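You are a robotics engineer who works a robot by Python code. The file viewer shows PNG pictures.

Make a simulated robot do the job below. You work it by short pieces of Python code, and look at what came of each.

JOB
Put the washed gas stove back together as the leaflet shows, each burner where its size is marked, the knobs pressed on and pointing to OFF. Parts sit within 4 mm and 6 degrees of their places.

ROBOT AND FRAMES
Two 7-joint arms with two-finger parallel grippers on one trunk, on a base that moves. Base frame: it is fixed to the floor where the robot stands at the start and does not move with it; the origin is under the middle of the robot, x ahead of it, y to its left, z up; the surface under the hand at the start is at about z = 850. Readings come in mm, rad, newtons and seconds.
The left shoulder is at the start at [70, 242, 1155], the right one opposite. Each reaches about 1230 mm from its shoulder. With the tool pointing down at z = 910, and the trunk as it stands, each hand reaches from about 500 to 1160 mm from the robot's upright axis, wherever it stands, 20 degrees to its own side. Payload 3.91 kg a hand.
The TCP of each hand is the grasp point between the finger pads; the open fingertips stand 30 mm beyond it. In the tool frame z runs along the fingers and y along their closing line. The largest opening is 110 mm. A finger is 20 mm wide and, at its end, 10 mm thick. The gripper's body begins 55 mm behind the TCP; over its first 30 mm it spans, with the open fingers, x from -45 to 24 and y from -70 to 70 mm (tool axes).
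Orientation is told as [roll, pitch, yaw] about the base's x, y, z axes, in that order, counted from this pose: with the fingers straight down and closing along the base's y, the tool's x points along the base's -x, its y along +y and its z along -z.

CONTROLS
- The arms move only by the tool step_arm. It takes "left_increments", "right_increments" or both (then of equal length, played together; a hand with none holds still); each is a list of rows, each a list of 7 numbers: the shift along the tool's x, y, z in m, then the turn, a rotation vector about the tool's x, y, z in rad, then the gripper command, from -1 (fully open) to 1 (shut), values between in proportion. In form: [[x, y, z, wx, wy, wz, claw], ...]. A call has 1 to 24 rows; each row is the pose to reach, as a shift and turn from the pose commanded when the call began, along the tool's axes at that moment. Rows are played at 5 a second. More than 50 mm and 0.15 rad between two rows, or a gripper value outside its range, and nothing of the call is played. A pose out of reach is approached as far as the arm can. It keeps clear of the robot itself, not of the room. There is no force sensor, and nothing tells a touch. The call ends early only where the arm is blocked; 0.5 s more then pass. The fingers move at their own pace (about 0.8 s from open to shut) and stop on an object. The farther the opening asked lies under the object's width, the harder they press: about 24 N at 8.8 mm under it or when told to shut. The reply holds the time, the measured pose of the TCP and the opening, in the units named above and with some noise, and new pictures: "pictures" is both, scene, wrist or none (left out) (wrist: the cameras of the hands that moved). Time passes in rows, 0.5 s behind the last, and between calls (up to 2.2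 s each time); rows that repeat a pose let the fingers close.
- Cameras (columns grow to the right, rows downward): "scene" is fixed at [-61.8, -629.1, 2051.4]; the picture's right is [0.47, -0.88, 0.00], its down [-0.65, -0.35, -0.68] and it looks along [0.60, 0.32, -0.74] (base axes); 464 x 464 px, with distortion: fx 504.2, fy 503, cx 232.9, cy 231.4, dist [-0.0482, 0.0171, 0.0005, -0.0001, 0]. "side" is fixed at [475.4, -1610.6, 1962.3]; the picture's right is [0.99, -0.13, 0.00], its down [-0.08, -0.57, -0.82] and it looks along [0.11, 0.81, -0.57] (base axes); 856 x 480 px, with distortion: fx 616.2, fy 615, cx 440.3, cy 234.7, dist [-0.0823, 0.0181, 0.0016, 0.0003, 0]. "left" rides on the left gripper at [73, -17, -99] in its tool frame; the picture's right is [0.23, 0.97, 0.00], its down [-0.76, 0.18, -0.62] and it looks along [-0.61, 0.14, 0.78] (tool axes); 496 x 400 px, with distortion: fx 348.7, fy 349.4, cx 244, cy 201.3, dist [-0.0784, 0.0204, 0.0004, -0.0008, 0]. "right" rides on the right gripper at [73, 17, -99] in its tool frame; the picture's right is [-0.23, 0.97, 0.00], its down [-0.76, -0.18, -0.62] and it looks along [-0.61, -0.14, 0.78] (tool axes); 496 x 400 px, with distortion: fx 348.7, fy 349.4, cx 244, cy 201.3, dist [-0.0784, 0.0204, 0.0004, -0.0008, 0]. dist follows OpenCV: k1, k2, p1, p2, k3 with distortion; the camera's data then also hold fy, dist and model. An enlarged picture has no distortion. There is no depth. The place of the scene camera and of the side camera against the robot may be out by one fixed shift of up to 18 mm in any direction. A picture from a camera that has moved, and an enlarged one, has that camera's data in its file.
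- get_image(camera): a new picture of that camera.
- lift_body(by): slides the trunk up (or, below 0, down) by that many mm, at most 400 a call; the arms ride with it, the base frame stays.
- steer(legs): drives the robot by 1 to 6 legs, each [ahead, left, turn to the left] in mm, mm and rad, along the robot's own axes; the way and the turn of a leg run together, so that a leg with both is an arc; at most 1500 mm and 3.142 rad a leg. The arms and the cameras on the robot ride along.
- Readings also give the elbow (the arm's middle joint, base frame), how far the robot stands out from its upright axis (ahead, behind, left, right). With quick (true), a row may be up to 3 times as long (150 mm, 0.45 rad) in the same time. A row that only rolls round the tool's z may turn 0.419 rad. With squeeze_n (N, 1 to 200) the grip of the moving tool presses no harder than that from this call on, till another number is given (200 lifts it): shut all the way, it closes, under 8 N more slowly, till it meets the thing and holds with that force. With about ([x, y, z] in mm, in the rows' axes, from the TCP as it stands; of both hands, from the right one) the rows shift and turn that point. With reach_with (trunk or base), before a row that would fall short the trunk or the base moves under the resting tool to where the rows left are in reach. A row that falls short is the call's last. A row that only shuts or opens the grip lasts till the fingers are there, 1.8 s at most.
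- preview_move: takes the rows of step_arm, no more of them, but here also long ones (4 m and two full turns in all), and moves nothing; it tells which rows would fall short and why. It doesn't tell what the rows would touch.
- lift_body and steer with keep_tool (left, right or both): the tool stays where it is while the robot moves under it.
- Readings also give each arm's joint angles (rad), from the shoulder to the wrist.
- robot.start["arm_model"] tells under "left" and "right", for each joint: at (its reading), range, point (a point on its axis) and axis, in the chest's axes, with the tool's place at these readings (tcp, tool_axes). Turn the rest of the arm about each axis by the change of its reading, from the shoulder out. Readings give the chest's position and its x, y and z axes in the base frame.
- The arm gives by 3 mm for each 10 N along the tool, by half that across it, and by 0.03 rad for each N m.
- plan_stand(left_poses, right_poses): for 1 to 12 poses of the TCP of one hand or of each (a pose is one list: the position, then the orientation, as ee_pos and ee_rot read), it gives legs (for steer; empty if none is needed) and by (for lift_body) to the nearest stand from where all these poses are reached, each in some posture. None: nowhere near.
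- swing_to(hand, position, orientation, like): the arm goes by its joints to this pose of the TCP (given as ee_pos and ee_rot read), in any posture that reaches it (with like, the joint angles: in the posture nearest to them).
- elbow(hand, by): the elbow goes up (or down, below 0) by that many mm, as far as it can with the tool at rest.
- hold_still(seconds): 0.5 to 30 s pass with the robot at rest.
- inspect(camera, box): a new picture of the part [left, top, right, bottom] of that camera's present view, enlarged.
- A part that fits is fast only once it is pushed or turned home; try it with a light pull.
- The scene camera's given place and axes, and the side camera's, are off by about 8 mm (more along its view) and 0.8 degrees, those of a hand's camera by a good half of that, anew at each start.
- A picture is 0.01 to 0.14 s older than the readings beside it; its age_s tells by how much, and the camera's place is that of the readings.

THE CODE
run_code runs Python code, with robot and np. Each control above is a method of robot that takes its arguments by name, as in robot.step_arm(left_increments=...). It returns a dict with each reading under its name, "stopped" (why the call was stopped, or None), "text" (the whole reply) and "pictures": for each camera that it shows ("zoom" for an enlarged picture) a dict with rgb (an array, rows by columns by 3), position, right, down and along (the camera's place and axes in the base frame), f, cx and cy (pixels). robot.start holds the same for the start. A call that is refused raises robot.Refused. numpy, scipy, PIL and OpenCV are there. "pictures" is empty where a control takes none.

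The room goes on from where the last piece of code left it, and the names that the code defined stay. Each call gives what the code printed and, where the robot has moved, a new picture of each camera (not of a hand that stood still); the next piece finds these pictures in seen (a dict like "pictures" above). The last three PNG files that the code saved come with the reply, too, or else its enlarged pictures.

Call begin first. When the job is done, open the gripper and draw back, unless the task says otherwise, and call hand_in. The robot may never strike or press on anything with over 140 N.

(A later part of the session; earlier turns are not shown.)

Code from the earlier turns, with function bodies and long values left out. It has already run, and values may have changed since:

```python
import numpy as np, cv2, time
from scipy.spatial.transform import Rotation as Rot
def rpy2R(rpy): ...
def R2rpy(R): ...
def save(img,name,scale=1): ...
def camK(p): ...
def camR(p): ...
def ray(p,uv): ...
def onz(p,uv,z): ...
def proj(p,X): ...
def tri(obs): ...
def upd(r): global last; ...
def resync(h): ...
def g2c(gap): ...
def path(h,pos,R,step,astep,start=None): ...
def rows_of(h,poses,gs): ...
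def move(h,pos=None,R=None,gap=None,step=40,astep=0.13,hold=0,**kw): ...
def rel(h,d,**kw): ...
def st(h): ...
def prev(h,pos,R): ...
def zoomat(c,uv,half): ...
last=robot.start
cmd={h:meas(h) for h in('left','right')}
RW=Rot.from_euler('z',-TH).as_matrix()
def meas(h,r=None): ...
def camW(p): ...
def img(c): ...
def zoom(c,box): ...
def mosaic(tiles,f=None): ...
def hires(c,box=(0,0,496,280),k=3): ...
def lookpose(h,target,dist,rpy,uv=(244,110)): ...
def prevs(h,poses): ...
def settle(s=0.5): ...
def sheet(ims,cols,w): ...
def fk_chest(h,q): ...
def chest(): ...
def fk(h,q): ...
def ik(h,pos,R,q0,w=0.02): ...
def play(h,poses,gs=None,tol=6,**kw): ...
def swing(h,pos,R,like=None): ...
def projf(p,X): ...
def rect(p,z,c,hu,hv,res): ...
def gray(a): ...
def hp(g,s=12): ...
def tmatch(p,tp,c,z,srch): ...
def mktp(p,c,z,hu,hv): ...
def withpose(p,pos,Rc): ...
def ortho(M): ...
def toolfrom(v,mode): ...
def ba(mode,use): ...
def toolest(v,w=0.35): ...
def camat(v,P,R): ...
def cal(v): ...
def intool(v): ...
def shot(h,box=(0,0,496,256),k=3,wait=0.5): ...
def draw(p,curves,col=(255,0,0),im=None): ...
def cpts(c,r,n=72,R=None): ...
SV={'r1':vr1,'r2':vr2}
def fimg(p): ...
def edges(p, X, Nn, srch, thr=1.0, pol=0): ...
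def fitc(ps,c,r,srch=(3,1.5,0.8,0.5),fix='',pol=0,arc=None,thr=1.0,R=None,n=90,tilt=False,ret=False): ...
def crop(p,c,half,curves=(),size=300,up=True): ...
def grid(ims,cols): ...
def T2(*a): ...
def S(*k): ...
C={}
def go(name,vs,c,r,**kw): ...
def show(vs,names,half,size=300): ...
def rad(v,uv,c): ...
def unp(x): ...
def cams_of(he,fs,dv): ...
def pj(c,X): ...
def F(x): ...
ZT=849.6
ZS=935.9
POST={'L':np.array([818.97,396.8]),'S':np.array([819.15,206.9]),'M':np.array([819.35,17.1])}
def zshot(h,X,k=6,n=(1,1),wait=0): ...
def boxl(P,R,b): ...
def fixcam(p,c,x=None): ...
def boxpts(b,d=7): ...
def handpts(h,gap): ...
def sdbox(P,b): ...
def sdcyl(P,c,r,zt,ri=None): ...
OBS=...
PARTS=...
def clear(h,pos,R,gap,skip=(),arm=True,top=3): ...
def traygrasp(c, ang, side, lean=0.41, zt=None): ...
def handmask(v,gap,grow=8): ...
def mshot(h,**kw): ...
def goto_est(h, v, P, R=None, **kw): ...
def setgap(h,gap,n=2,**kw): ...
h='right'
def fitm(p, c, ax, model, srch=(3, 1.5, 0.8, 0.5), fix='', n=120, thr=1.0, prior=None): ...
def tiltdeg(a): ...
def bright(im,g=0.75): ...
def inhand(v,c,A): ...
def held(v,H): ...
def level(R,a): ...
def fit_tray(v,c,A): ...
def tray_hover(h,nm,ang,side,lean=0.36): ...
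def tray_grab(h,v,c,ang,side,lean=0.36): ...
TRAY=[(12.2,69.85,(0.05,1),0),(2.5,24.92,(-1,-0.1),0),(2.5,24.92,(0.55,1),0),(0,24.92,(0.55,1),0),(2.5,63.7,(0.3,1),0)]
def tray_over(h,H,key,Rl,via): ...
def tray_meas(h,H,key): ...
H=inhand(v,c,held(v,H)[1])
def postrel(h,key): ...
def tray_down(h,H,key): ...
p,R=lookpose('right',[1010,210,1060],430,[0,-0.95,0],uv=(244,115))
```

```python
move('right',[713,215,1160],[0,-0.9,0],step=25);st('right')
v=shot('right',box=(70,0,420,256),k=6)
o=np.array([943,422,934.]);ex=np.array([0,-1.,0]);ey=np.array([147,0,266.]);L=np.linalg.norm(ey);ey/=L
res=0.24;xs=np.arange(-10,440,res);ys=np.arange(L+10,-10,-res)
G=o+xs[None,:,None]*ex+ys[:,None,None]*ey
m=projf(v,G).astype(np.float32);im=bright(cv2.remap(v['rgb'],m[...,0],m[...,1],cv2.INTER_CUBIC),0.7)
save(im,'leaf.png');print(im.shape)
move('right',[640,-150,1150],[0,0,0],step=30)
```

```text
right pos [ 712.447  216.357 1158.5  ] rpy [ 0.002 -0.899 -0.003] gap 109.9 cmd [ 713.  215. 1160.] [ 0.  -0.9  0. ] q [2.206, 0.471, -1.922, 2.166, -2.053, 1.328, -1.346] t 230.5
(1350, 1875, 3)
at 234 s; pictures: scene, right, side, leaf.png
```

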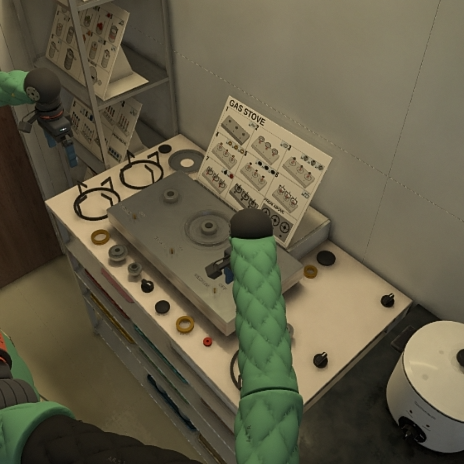

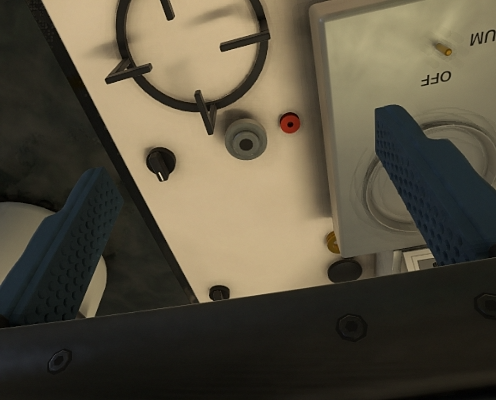

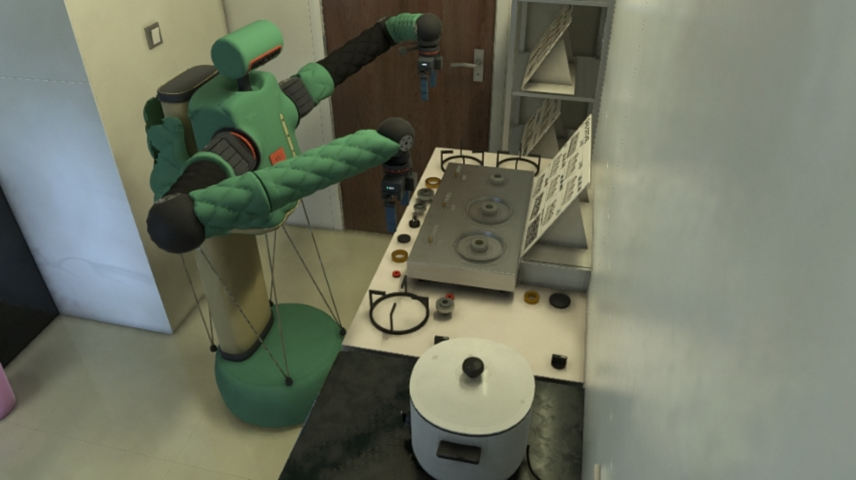

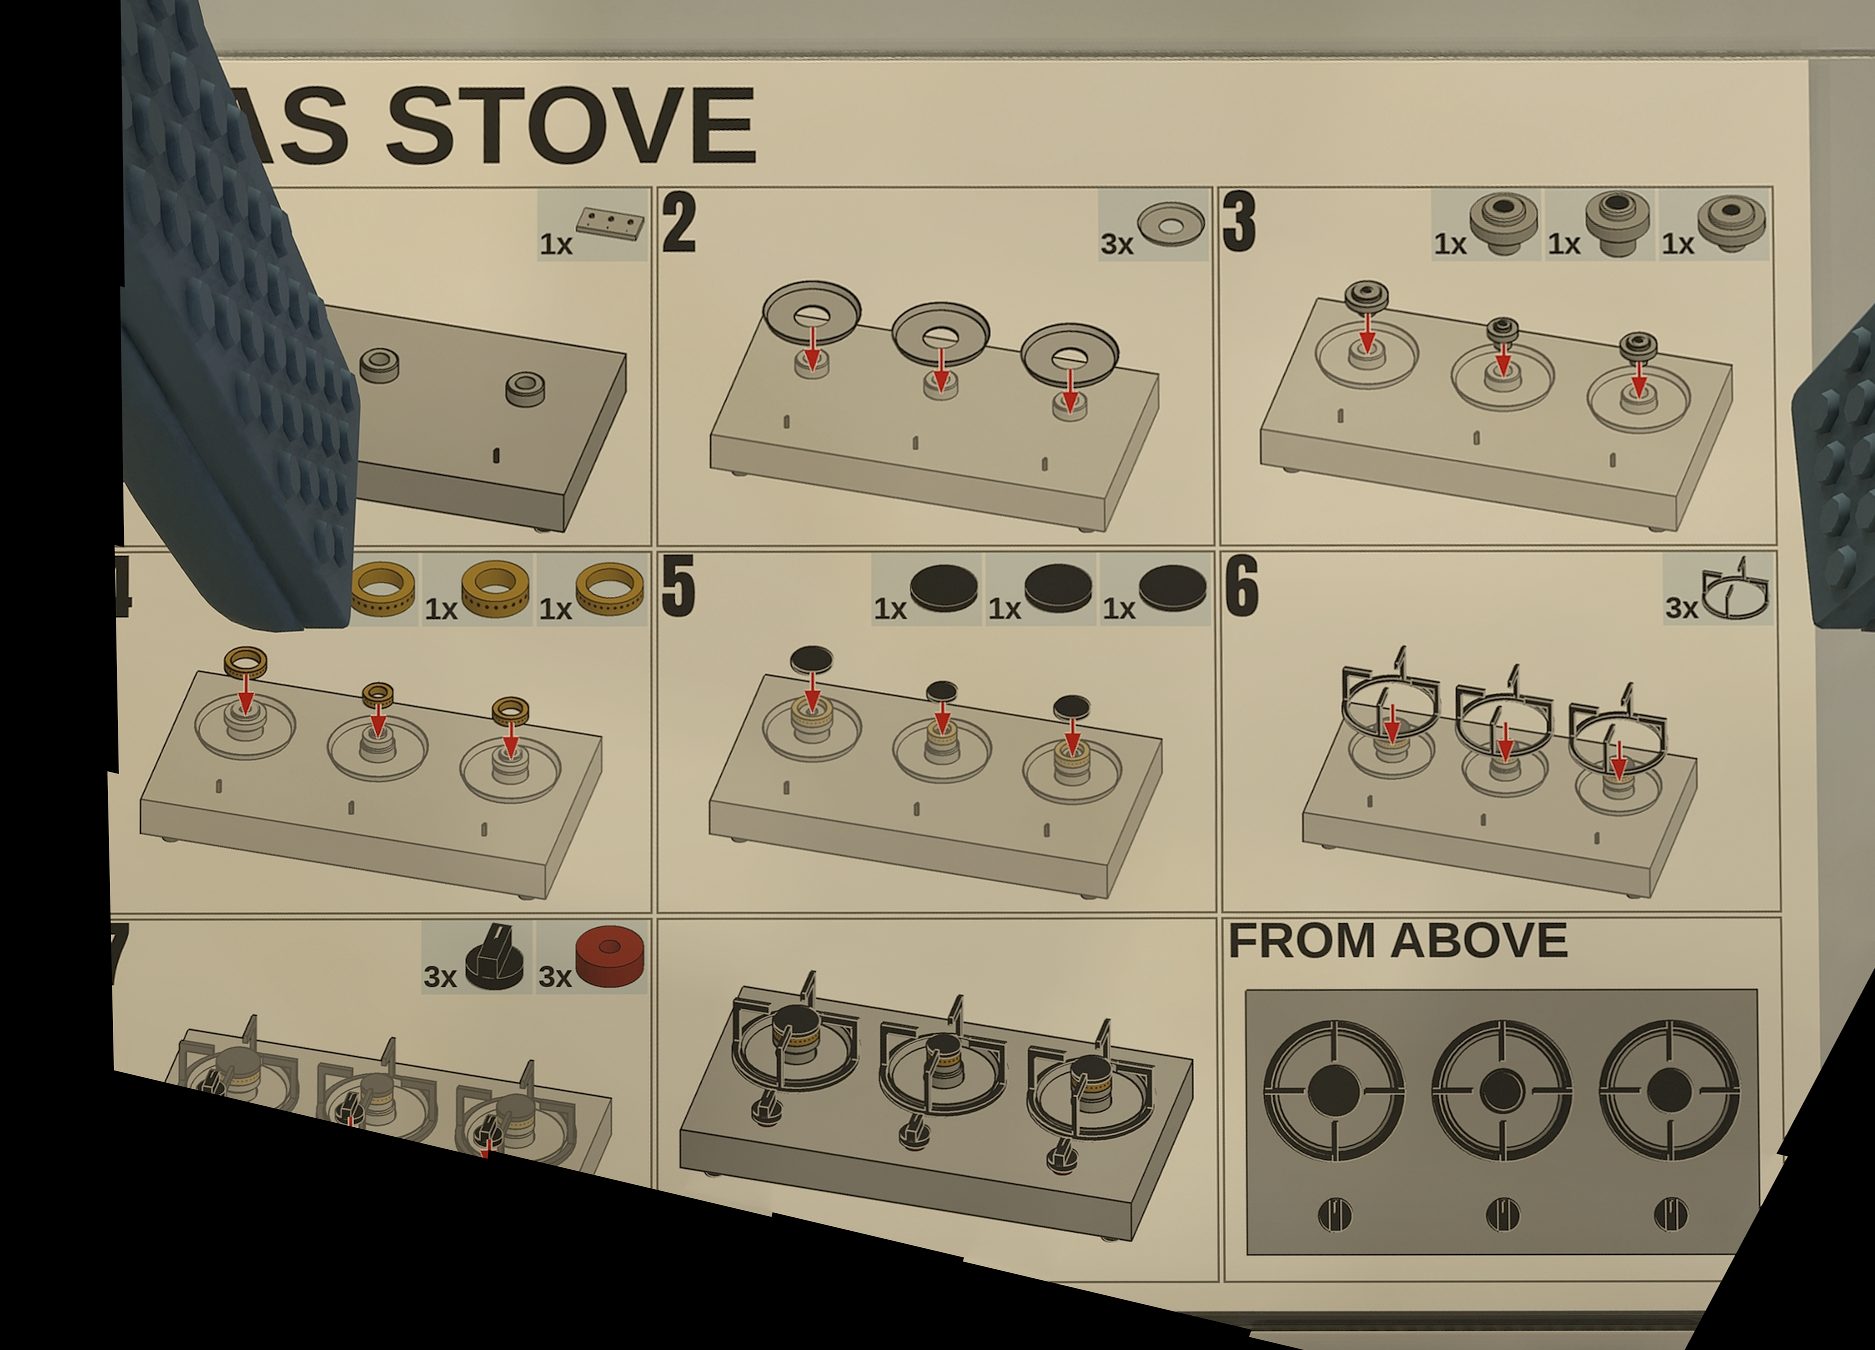

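```python
print(T2('l4',(853,243),'l3',(721,640)),T2('l4',(819,527),'l5',(897,330)),T2('l4',(828,430),'l5',(921,152)))
print(onz(SV['l4'],(622,343),917.5),onz(SV['l4'],(1060,356),917.5),onz(SV['l4'],(870,105),917.5),onz(SV['l4'],(819,528),917.5))
print(onz(SV['l3'],(518,255),917.5),onz(SV['l3'],(1002,245),917.5),onz(SV['l3'],(760,127),917.5),onz(SV['l3'],(756,458),917.5))
print(onz(SV['r5'],(421,434),917.5),onz(SV['r5'],(893,322),917.5),onz(SV['r5'],(560,121),917.5),onz(SV['r5'],(708,568),917.5))
go('supAo',['r5','r1','r9','r10','r11'],[644,-203,856],81,srch=(4,2,1,.5),arc=(0.1,1))
go('supAi',['r5','r1','r9','r10','r11'],C['supAo'][:3],73,srch=(3,2,1,.5),arc=(-1,-0.1))
go('supAi2',['r5','r1','r9','r10','r11'],C['supAo'][:3]*[1,1,0]+[0,0,ZT],73,srch=(3,2,1,.5),arc=(0.2,1),fix='uvz')
ims=show(['r5','r9','r10'],['supAo','supAi','supAi2'],110,480)
save(grid(ims,3),'a.png')
```

```text
(array([826.705, 644.829, 919.3  ]), [0.48, 0.48]) (array([943.318, 645.663, 914.747]), [0.53, 0.53]) (array([899.562, 644.95 , 913.211]), [0.6, 0.6])
[864.639 567.54  917.5  ] [864.907 722.881 917.5  ] [785.837 644.735 917.5  ] [941.681 644.766 917.5  ]
[681.302 542.857 917.5  ] [642.659 694.131 917.5  ] [626.408 609.395 917.5  ] [737.096 637.309 917.5  ]
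[ 648.747 -280.573  917.5  ] [ 645.738 -124.905  917.5  ] [ 568.935 -204.907  917.5  ] [ 724.629 -201.513  917.5  ]
supAo [ 646.18 -203.1   858.23   80.22] [(31, 0.13), (19, 0.17), (20, 0.08), (3, 1.17), (17, 0.07)]
supAi [ 646.3  -203.39  856.82   71.08] [(27, 0.24), (0, 0.49), (9, 0.28), (1, 0.58), (10, 0.03)]
supAi2 [ 646.18 -203.1   849.6    72.07] [(30, 0.1), (15, 0.17), (20, 0.16), (0, 0.88), (15, 0.05)]
at 234 s; pictures: a.png
```

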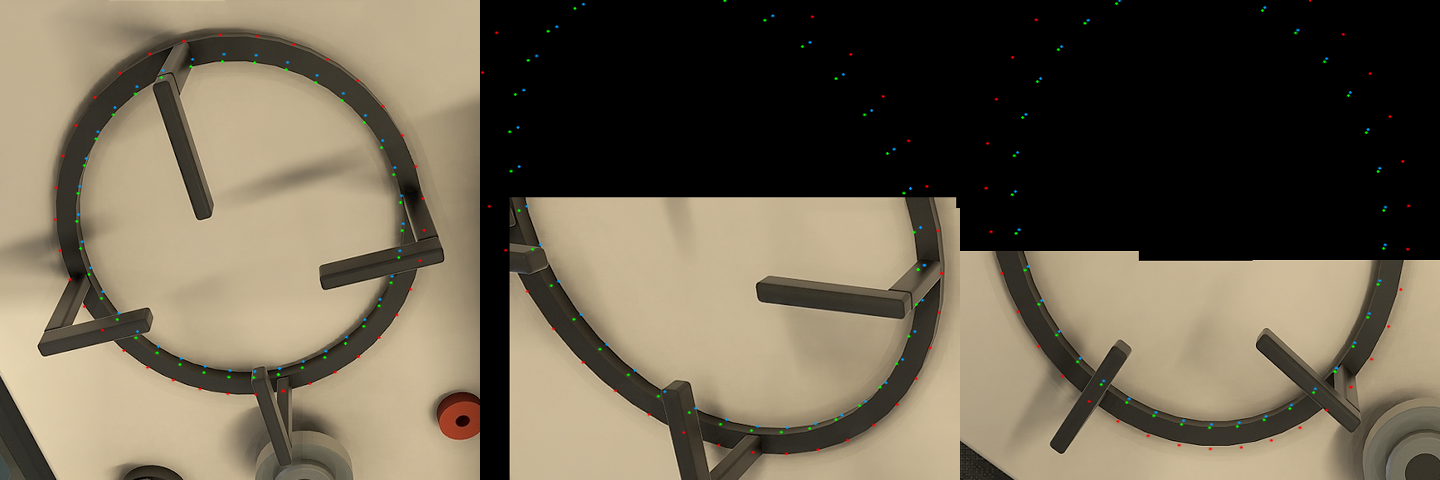

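```python
SUP={'supA':[646.5,-203,ZT,np.radians(1.2)],'supB':[662,618.5,ZT,np.radians(14.2)],'supC':[864.5,645,ZT,0.]}
def sdsup(P,k):
    u,v_,z,a=SUP[k];Q=(P-[u,v_,z])@Rot.from_euler('z',a).as_matrix();Q[:,:2]=np.abs(Q[:,:2])
    return np.minimum(sdcyl(Q,(0,0),80.5,7,71.5),np.minimum(sdbox(Q,[31,81,-3.2,3.2,-10,68.5]),sdbox(Q,[-3.2,3.2,31,81,-10,68.5])))
for k in SUP: PARTS.pop(k);OBS[k]=(lambda k:lambda P:sdsup(P,k))(k)
for a in range(90,300,10):
    for side in(1,-1):
      for lean in (0.36,0.2):
        P,R=traygrasp(PARTS['trayC'][0],np.radians(a),side,lean);yaw=R2rpy(R)[2]
        if abs(yaw)>2.2: continue
        o,q=clear('left',P,R,10,skip=('trayC',),top=3)
        if o[0][0]>-5 and q[1]<0.5: print(a,side,lean,round(yaw,2),o,q[0])
```

```text
150 1 0.2 1.05 [(-1.5, 'fore', 'shelf'), (-1.2, 'fing', 'supC'), (7.0, 'body', 'supC')] [ 1.57  0.86 -1.72  1.29 -1.51  1.24 -1.66]
160 1 0.36 1.22 [(-0.8, 'body', 'supC'), (2.1, 'fing', 'supC'), (8.1, 'fore', 'shelf')] [ 1.55  0.92 -1.69  1.42 -1.63  1.08 -1.39]
160 1 0.2 1.22 [(6.0, 'fing', 'supC'), (7.0, 'body', 'supC'), (10.5, 'fore', 'shelf')] [ 1.58  0.86 -1.72  1.33 -1.56  1.23 -1.44]
170 1 0.36 1.4 [(-1.8, 'body', 'supC'), (10.3, 'fing', 'supC'), (24.4, 'cam', 'stove')] [ 1.54  0.92 -1.68  1.46 -1.72  1.11 -1.15]
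170 1 0.2 1.4 [(7.2, 'body', 'supC'), (12.3, 'fing', 'supC'), (22.6, 'fore', 'shelf')] [ 1.58  0.85 -1.72  1.36 -1.61  1.24 -1.22]
180 1 0.36 1.57 [(-0.1, 'body', 'supC'), (10.8, 'fing', 'supC'), (22.2, 'cam', 'stove')] [ 1.53  0.9  -1.67  1.48 -1.8   1.15 -0.92]
180 1 0.2 1.57 [(10.9, 'body', 'supC'), (15.2, 'fing', 'supC'), (28.9, 'cam', 'stove')] [ 1.58  0.84 -1.72  1.38 -1.65  1.26 -1.  ]
190 1 0.36 1.75 [(-3.1, 'body', 'supC'), (16.3, 'fing', 'supC'), (21.4, 'body', 'stove')] [ 1.53  0.87 -1.66  1.49 -1.86  1.21 -0.7 ]
190 1 0.2 1.75 [(8.6, 'body', 'supC'), (20.5, 'fing', 'supC'), (30.3, 'body', 'stove')] [ 1.58  0.82 -1.72  1.38 -1.68  1.29 -0.8 ]
200 1 0.36 1.92 [(-3.2, 'body', 'supC'), (4.9, 'body', 'stove'), (23.6, 'cam', 'stove')] [ 1.52  0.84 -1.65  1.48 -1.91  1.27 -0.5 ]
200 1 0.2 1.92 [(8.1, 'body', 'supC'), (18.2, 'body', 'stove'), (30.6, 'fing', 'supC')] [ 1.58  0.79 -1.72  1.38 -1.71  1.32 -0.6 ]
210 1 0.2 2.09 [(-3.7, 'body', 'stove'), (15.4, 'body', 'supC'), (22.2, 'cam', 'leaflet')] [ 1.58  0.76 -1.72  1.36 -1.72  1.35 -0.42]
250 -1 0.2 -0.35 [(1.3, 'body', 'leaflet'), (2.3, 'fore', 'leaflet'), (2.4, 'body', 'stand')] [ 1.63  0.6  -1.82  1.16 -1.64  1.43 -2.91]
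260 -1 0.2 -0.17 [(-2.6, 'fore', 'leaflet'), (2.5, 'body', 'leaflet'), (3.0, 'body', 'stand')] [ 1.62  0.56 -1.82  1.09 -1.62  1.46 -2.77]
270 -1 0.2 -0.0 [(-4.3, 'fore', 'leaflet'), (2.7, 'wrist', 'leaflet'), (7.7, 'body', 'stand')] [ 1.61  0.52 -1.82  1.01 -1.59  1.49 -2.64]
280 -1 0.2 0.17 [(-2.6, 'fore', 'leaflet'), (3.4, 'body', 'leaflet'), (4.4, 'wrist', 'leaflet')] [ 1.6   0.48 -1.82  0.91 -1.57  1.52 -2.52]
290 -1 0.2 0.35 [(-1.8, 'cam', 'leaflet'), (2.3, 'fore', 'leaflet'), (2.6, 'body', 'wall')] [ 1.59  0.43 -1.82  0.81 -1.54  1.54 -2.41]
at 234 s; pictures: none, as the robot has not moved
```

```python
def armclear(h):
    P,R=meas(h);el=RW@last[h+'_elbow'];pts=np.linspace(el,P-190*R[:,2],20)
    return sorted((round(float(f(pts).min()-62),1),n) for n,f in OBS.items())[:2],el.round(0)
h='left';ang=np.radians(185);lean=0.17
P,R=traygrasp(PARTS['trayC'][0],ang,1,lean,3.3);print(P,R2rpy(R),clear(h,P,R,11,skip=('trayC',)))
move(h,[720,570,1100],[0,0,1.0],gap=11,step=30);print(armclear(h))
move(h,[860,580,1050],R,step=25);print(armclear(h))
move(h,P+[0,0,110],R,step=20);print(armclear(h))
move(h,P-25*R[:,2],R,step=15);print(armclear(h))
v=mshot(h);st(h)
c,A,i,cu=fitm(v,np.r_[PARTS['trayC'][0],ZT],[0,0,1],[TRAY[0],TRAY[1],TRAY[4]],srch=(4,2,1,.5),fix='ab');print(c,i)
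save(bright(draw(v,cu)),'a.png')
```

```text
[960.395 584.205 882.468] [-0.17   0.     1.658] ([(13.3, 'body', 'supC'), (16.7, 'fing', 'supC'), (30.0, 'cam', 'stove')], (array([ 1.58,  0.82, -1.73,  1.36, -1.64,  1.29, -0.92]), np.float64(0.0)))
([(133.9, 'shelf'), (292.0, 'supB')], array([ 347.,  905., 1228.]))
([(72.4, 'shelf'), (181.9, 'leaflet')], array([ 408.,  870., 1218.]))
([(38.1, 'shelf'), (96.2, 'leaflet')], array([ 477.,  813., 1195.]))
([(38.0, 'shelf'), (96.5, 'leaflet')], array([ 477.,  819., 1163.]))
left pos [956.23  584.207 909.   ] rpy [-0.169 -0.003  1.657] gap 11.3 cmd [956.182 583.837 907.107] [-0.17   0.     1.658] q [1.642, 0.846, -1.758, 1.414, -1.614, 1.306, -0.895] t 242.8
[1031.056  589.787  852.068] [(5, 28, 0.35), (47, 47, -0.01), (29, 31, -0.11)]
at 243 s; pictures: scene, left, side, a.png
```

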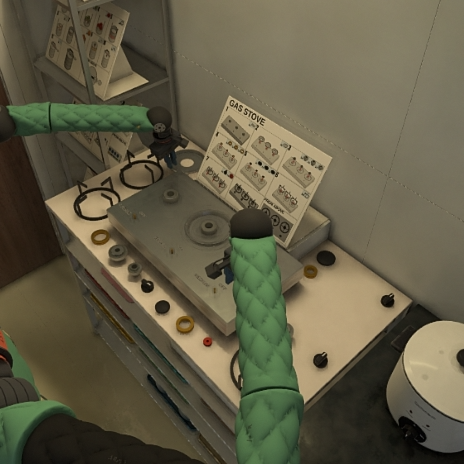

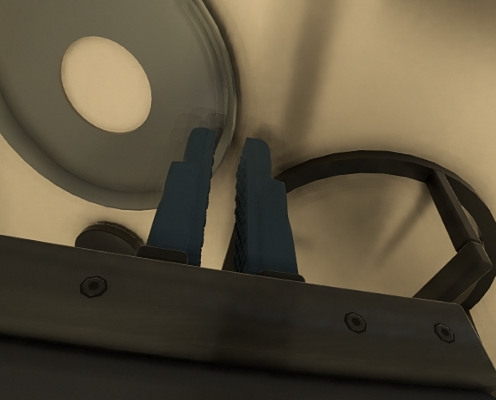

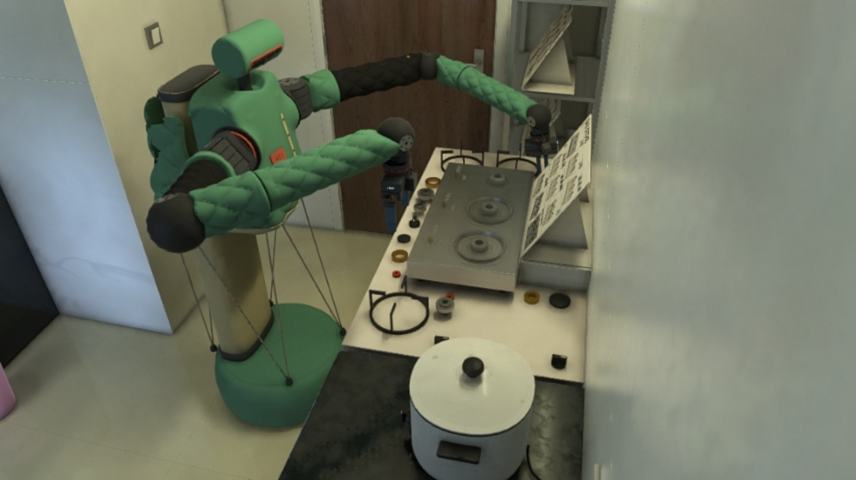

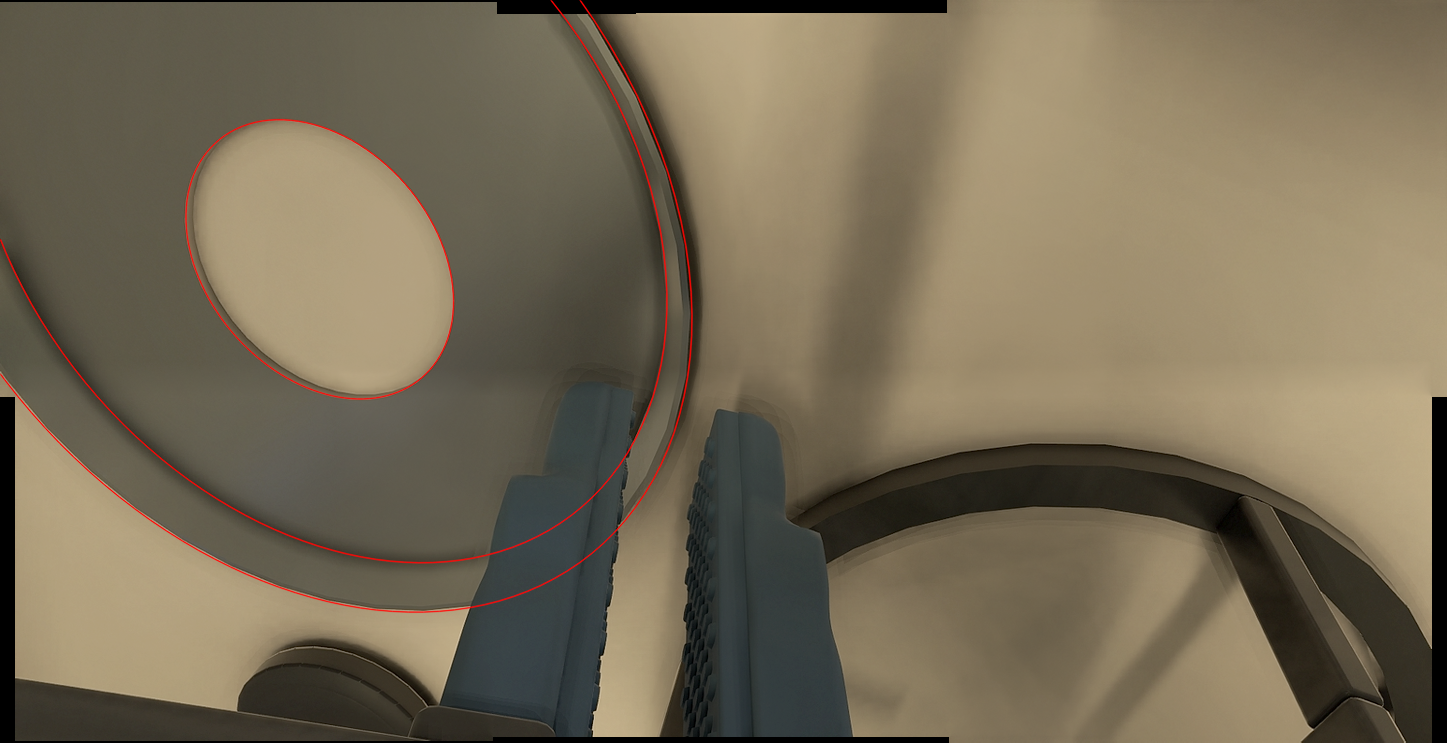

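```python
c,A,i,cu=fitm(v,np.r_[c[:2],ZT+0.5],[0,0,1],TRAY,srch=(2,1,.5),fix='zab');print(c,i)
c_,A,i,cu=fitm(v,c,[0,0,1],TRAY,srch=(.5,.4),fix='ab');print(c_,i)
P,R=traygrasp(c[:2],ang,1,lean,3.6)
goto_est(h,v,P-18*R[:,2],R,step=8);goto_est(h,v,P,R,step=4)
v=mshot(h);st(h);print(v['T'][0]-P,armclear(h))
c2,A,i,cu=fitm(v,c,[0,0,1],TRAY,srch=(2,1,.5),fix='zab');print('down',c2,i)
save(bright(draw(v,cu)),'a.png')
```

```text
[1032.426  591.234  850.1  ] [(25, 27, -0.01), (0, 47, -0.86), (41, 45, -0.04), (44, 45, 0.01), (19, 31, -0.12)]
[1030.89   589.603  852.583] [(2, 28, 0.57), (47, 47, -0.01), (45, 45, -0.05), (45, 45, -0.02), (29, 31, 0.1)]
left pos [963.01 586.05 882.4 ] rpy [-0.169 -0.003  1.657] gap 11.1 cmd [961.388 584.517 880.917] [-0.171  0.003  1.659] q [1.611, 0.833, -1.761, 1.388, -1.627, 1.278, -0.906] t 245.4
[ 1.798  0.857 -0.27 ] ([(37.1, 'shelf'), (96.8, 'stove')], array([ 483.,  811., 1152.]))
down [1032.736  591.207  850.1  ] [(20, 24, 0.14), (0, 48, -0.74), (42, 45, -0.04), (45, 45, -0.0), (20, 24, -0.17)]
at 245 s; pictures: scene, left, side, a.png
```

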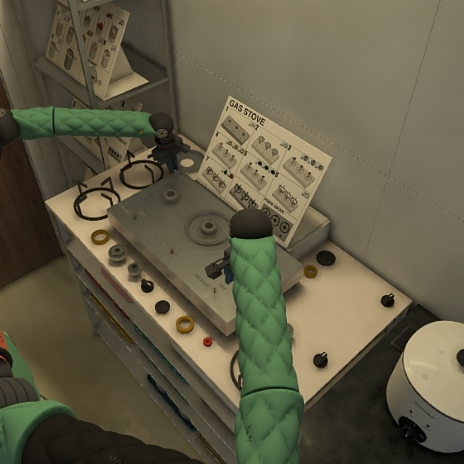

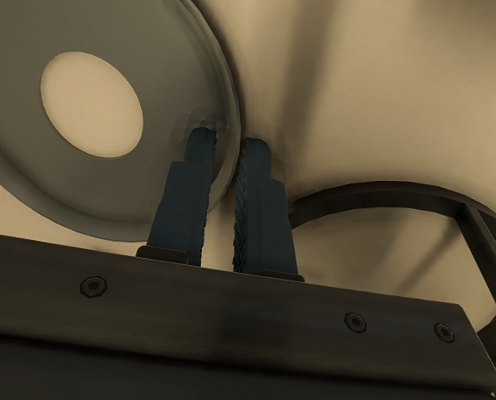

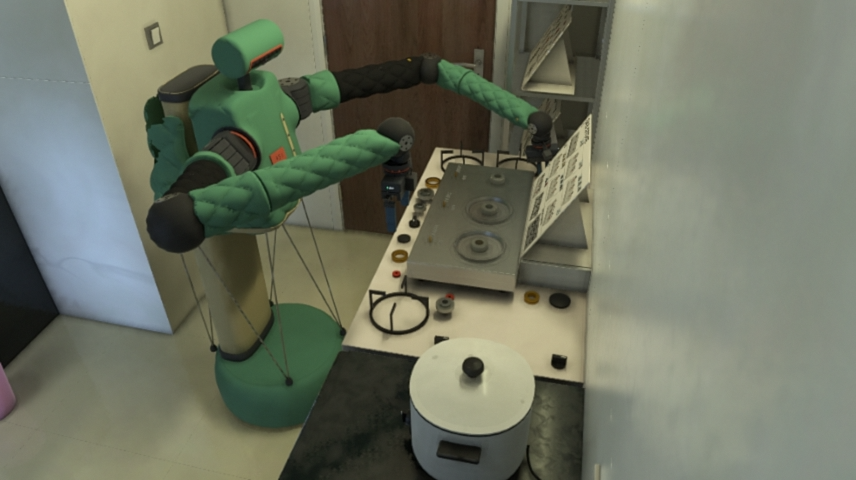

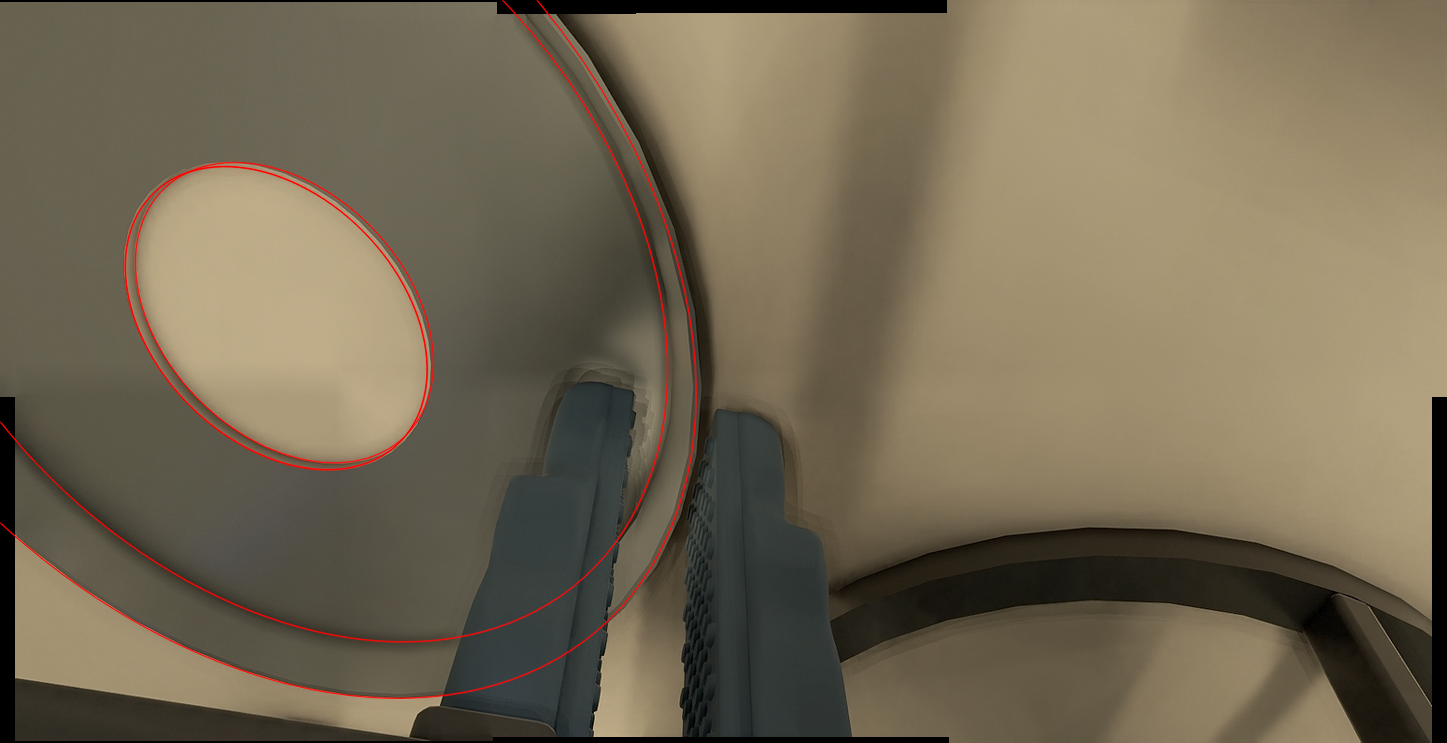

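```python
rel(h,[-1.8,-0.3,0],step=2)
setgap(h,0,3);st(h)
P0,R0c=cmd[h];tip=P0+30*R0c[:,2];axis=np.cross([0,0,1],[np.cos(ang),np.sin(ang),0])
ps=[]
for dz,dl in ((3,0),(6,0.02),(10,0.05),(14,0.08),(19,0.12),(25,0.16),(32,0.2),(40,0.23),(48,0.24)):
    Rr=Rot.from_rotvec(axis*dl).as_matrix()@R0c;ps.append((tip+[0,0,dz]-30*Rr[:,2],Rr))
print([clear(h,p,r_,4,skip=('trayC',),arm=False,top=1)[0][0] for p,r_ in ps])
play(h,ps);v=mshot(h);st(h)
c,A,i,cu=fitm(v,c2+[0,0,48],[0,0,1],[TRAY[0],TRAY[1],TRAY[4]],srch=(8,5,3));c,A,i,cu=fit_tray(v,c,A);print('held',c,A,tiltdeg(A),i,last[h+'_finger_gap'])
save(bright(draw(v,cu)),'a.png');H=inhand(v,c,A);print(H)
```

```text
left pos [960.859 584.943 883.5  ] rpy [-0.177  0.004  1.663] gap 5.8 cmd [959.588 584.217 880.917] [-0.171  0.003  1.659] q [1.609, 0.84, -1.758, 1.398, -1.628, 1.269, -0.895] t 246.8
[(13.3, 'body', 'supC'), (13.1, 'body', 'supC'), (12.9, 'body', 'supC'), (13.2, 'body', 'supC'), (13.8, 'body', 'supC'), (15.8, 'body', 'supC'), (19.0, 'body', 'supC'), (24.1, 'body', 'supC'), (31.1, 'body', 'supC')]
left pos [953.467 585.644 927.3  ] rpy [-0.405  0.005  1.656] gap 3.4 cmd [952.732 583.617 926.858] [-0.411  0.003  1.659] q [1.646, 0.922, -1.744, 1.555, -1.813, 1.154, -0.771] t 249.4
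held [1027.946  587.951  896.701] [0.013 0.    1.   ] 0.8 [(24, 33, 0.08), (49, 49, -0.03), (30, 43, -0.18), (24, 41, -0.17), (33, 46, 0.05)] 3.4
(array([  3.867, -56.016,  57.596]), array([ 0.006, -0.406, -0.914]))
at 249 s; pictures: scene, left, side, a.png
```

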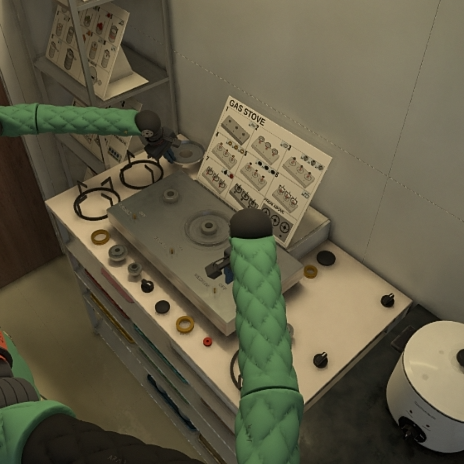

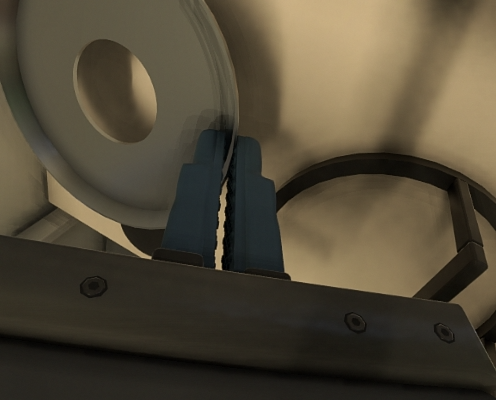

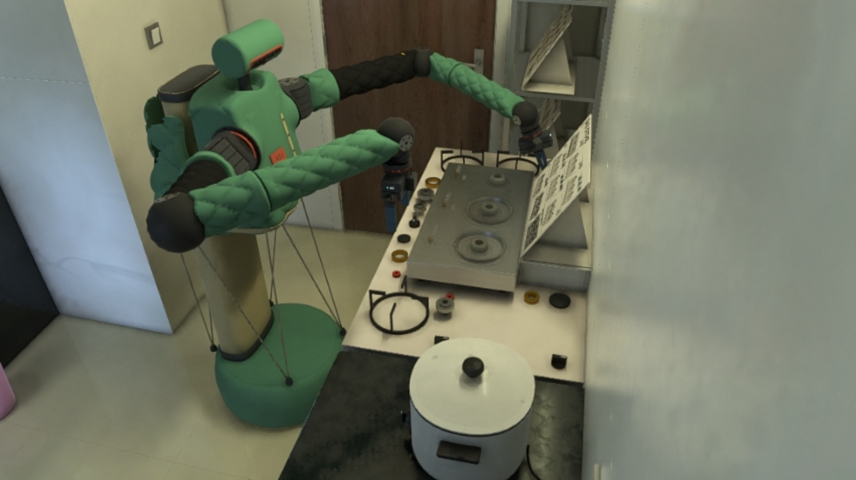

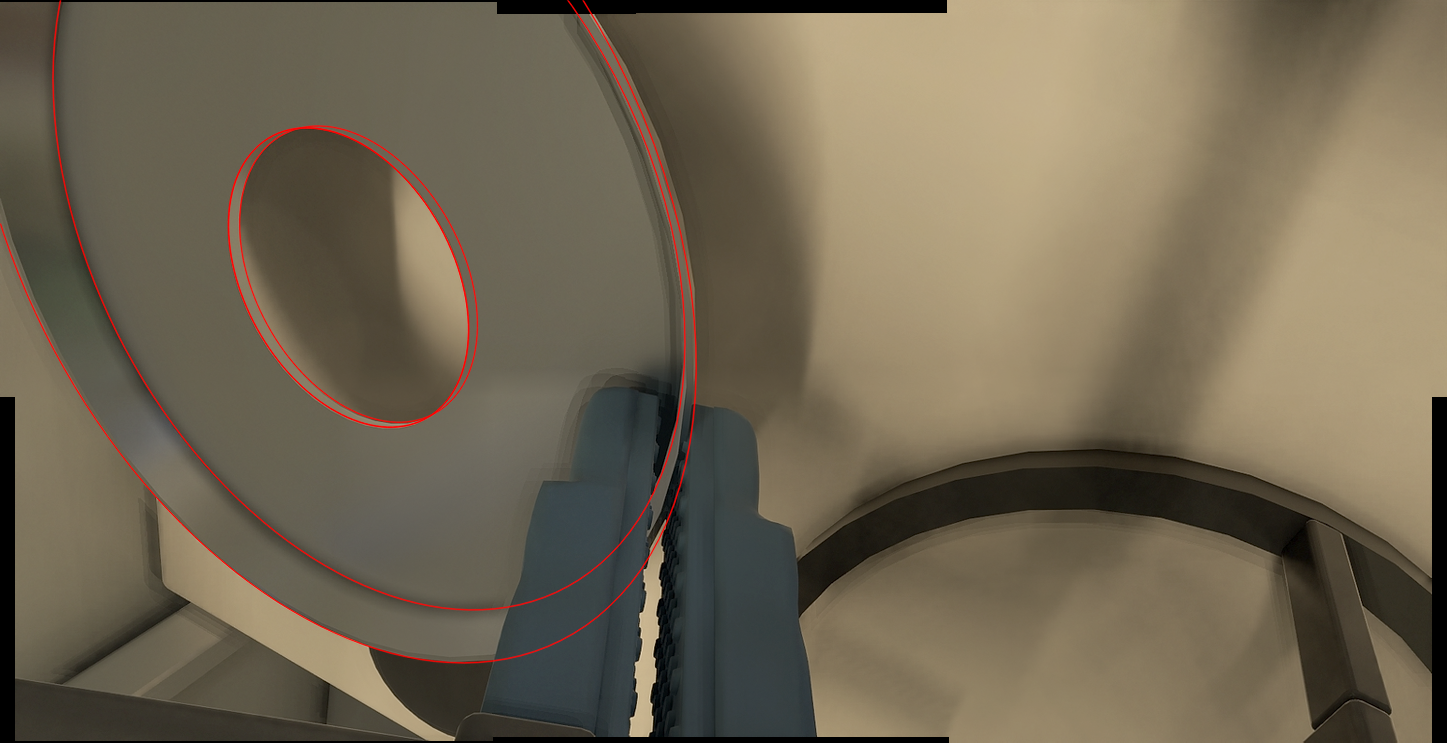

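```python
rel(h,[0,-10,100],step=14)
Rl=Rot.from_euler('z',-0.55).as_matrix()@cmd[h][1]
move(h,cmd[h][0]+[-190,-20,10],step=18);print(armclear(h))
v,c,cp=tray_over(h,H,'L',Rl,[[815,500,1005]]);print(cp-c);H=inhand(v,c,held(v,H)[1])
```

```text
([(166.5, 'shelf'), (218.7, 'stove')], array([ 339.,  916., 1198.]))
([(-0.6, 'fing', 'stove'), (27.9, 'fing', 'postL'), (53.2, 'body', 'stove')], (array([ 1.67,  1.02, -1.7 ,  2.06, -1.79,  1.16, -0.93]), np.float64(0.0)))
left pos [754.637 434.142 995.3  ] rpy [-0.414  0.004  1.107] gap 3.4 cmd [754.019 433.689 994.543] [-0.418  0.006  1.109] q [1.707, 1.038, -1.686, 2.086, -1.754, 1.19, -0.932] t 261.2
[819.558 396.78  964.639] [ 0.008 -0.007  1.   ] 0.6 [(28, 34, 0.07), (48, 48, -0.03), (27, 37, -0.19), (15, 37, -0.24), (29, 46, 0.09)]
post [818.457 396.892 956.058] [(120, 120, 0.0)]
hole [819.036 396.847 965.233] [(112, 115, -0.01)]
[-0.839  0.079 -8.878]
at 261 s; pictures: scene, left, side, a.png
```

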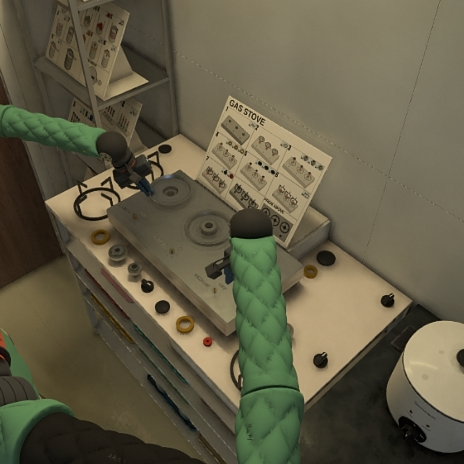

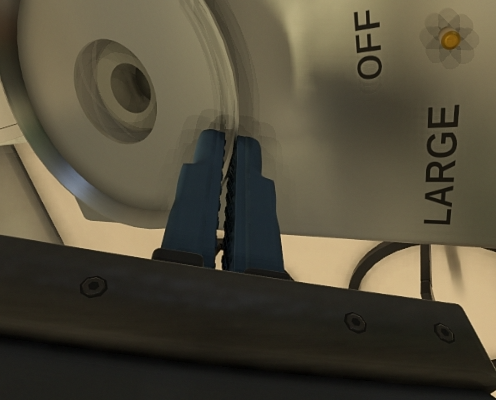

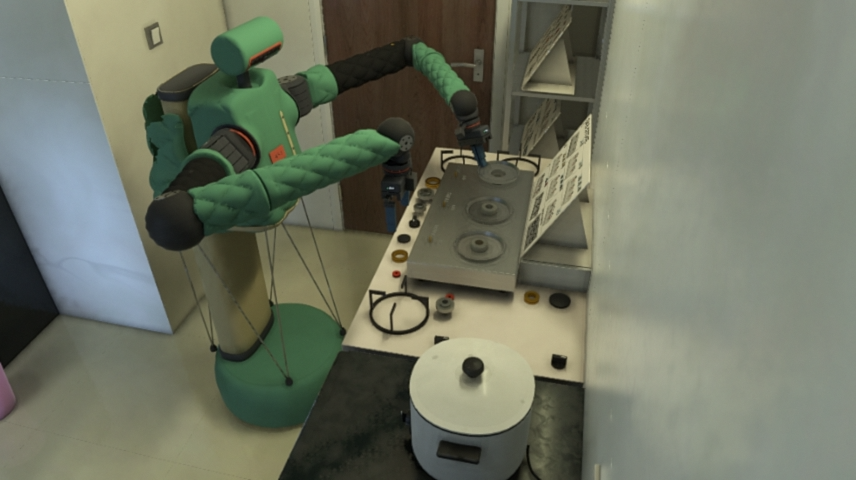

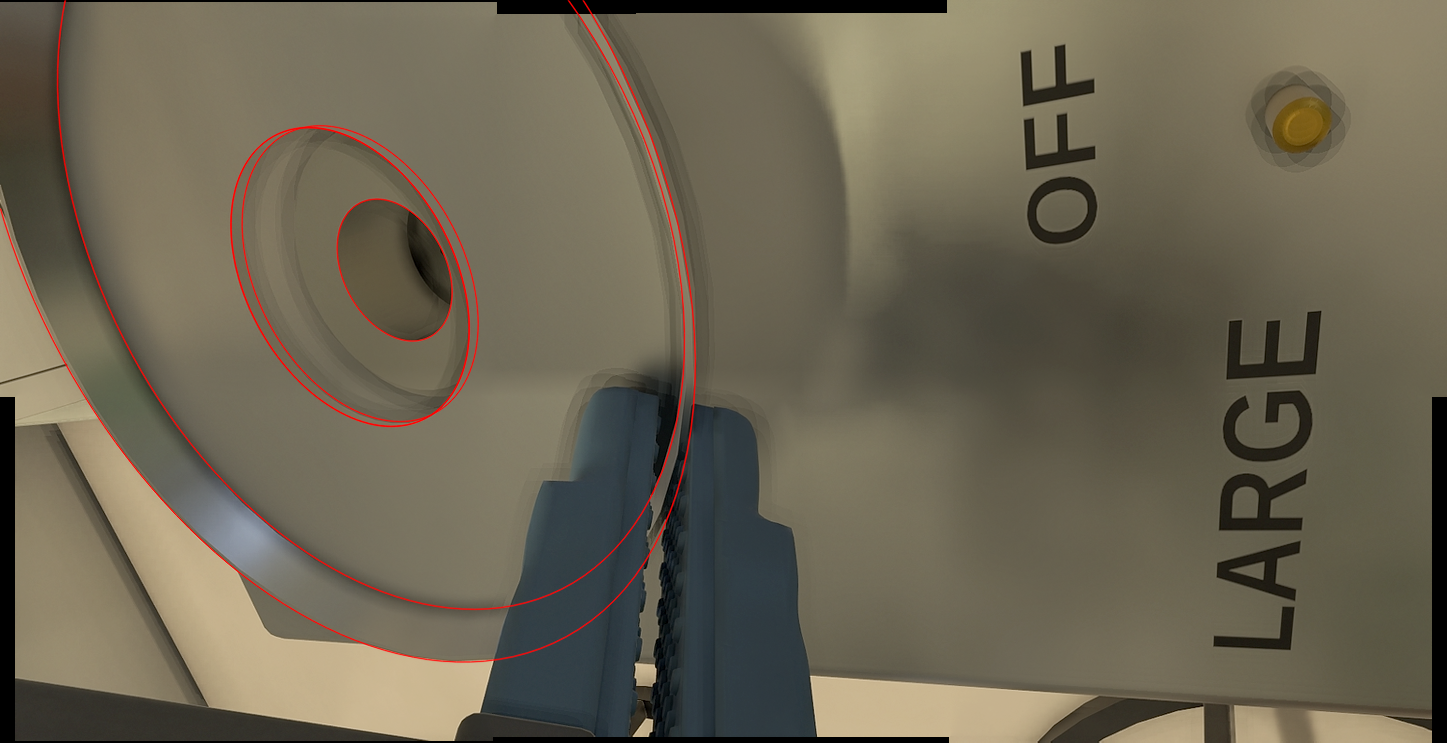

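```python
print(tray_down(h,H,'L'));PARTS['trayC']=(tuple(POST['L']),70,948)
```

```text
left pos [754.671 434.048 995.3  ] rpy [-0.414  0.004  1.107] gap 3.4 cmd [754.019 433.689 994.543] [-0.418  0.006  1.109] q [1.707, 1.038, -1.684, 2.086, -1.754, 1.19, -0.932] t 261.7
[819.607 396.728 964.599] [ 0.007 -0.008  1.   ] 0.6 [(29, 34, 0.07), (48, 48, -0.03), (27, 37, -0.19), (15, 37, -0.23), (30, 46, 0.08)]
post [818.482 396.847 956.064] [(120, 120, 0.0)]
hole [819.076 396.788 965.203] [(110, 113, -0.01)]
offset [-0.859  0.089 -8.837]
left pos [753.663 433.892 989.9  ] rpy [-0.414  0.004  1.107] gap 3.4 cmd [753.16  433.779 989.706] [-0.418  0.006  1.109] q [1.7, 1.038, -1.688, 2.086, -1.761, 1.185, -0.932] t 263.1
[817.812 396.766 960.636] [ 0.011 -0.013  1.   ] 1.0 [(1, 33, 0.36), (49, 49, -0.05), (39, 39, -0.05), (44, 44, -0.08), (41, 46, 0.07)]
post [817.53  396.289 956.282] [(120, 120, 0.0)]
hole [817.737 396.805 960.658] [(116, 117, -0.01)]
offset [-0.244 -0.496 -4.365]
mid [820.195 397.564 947.438] 0.9 [(22, 33, 0.01), (41, 49, -0.01), (0, 7, -0.77), (0, 2, -0.52), (43, 46, 0.02)] [-0.139 -0.275  1.209]
left pos [753.134 433.592 966.6  ] rpy [-0.414  0.004  1.107] gap 3.4 cmd [753.087 433.63  967.041] [-0.418  0.006  1.109] q [1.67, 1.04, -1.696, 2.087, -1.796, 1.162, -0.925] t 266.2
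placed [819.591 397.932 936.144] [ 0.001 -0.001  1.   ] 0.1 [(31, 39, -0.02), (30, 38, -0.02), (25, 37, 0.1)]
True
at 271 s; pictures: scene, left, side, a.png
```

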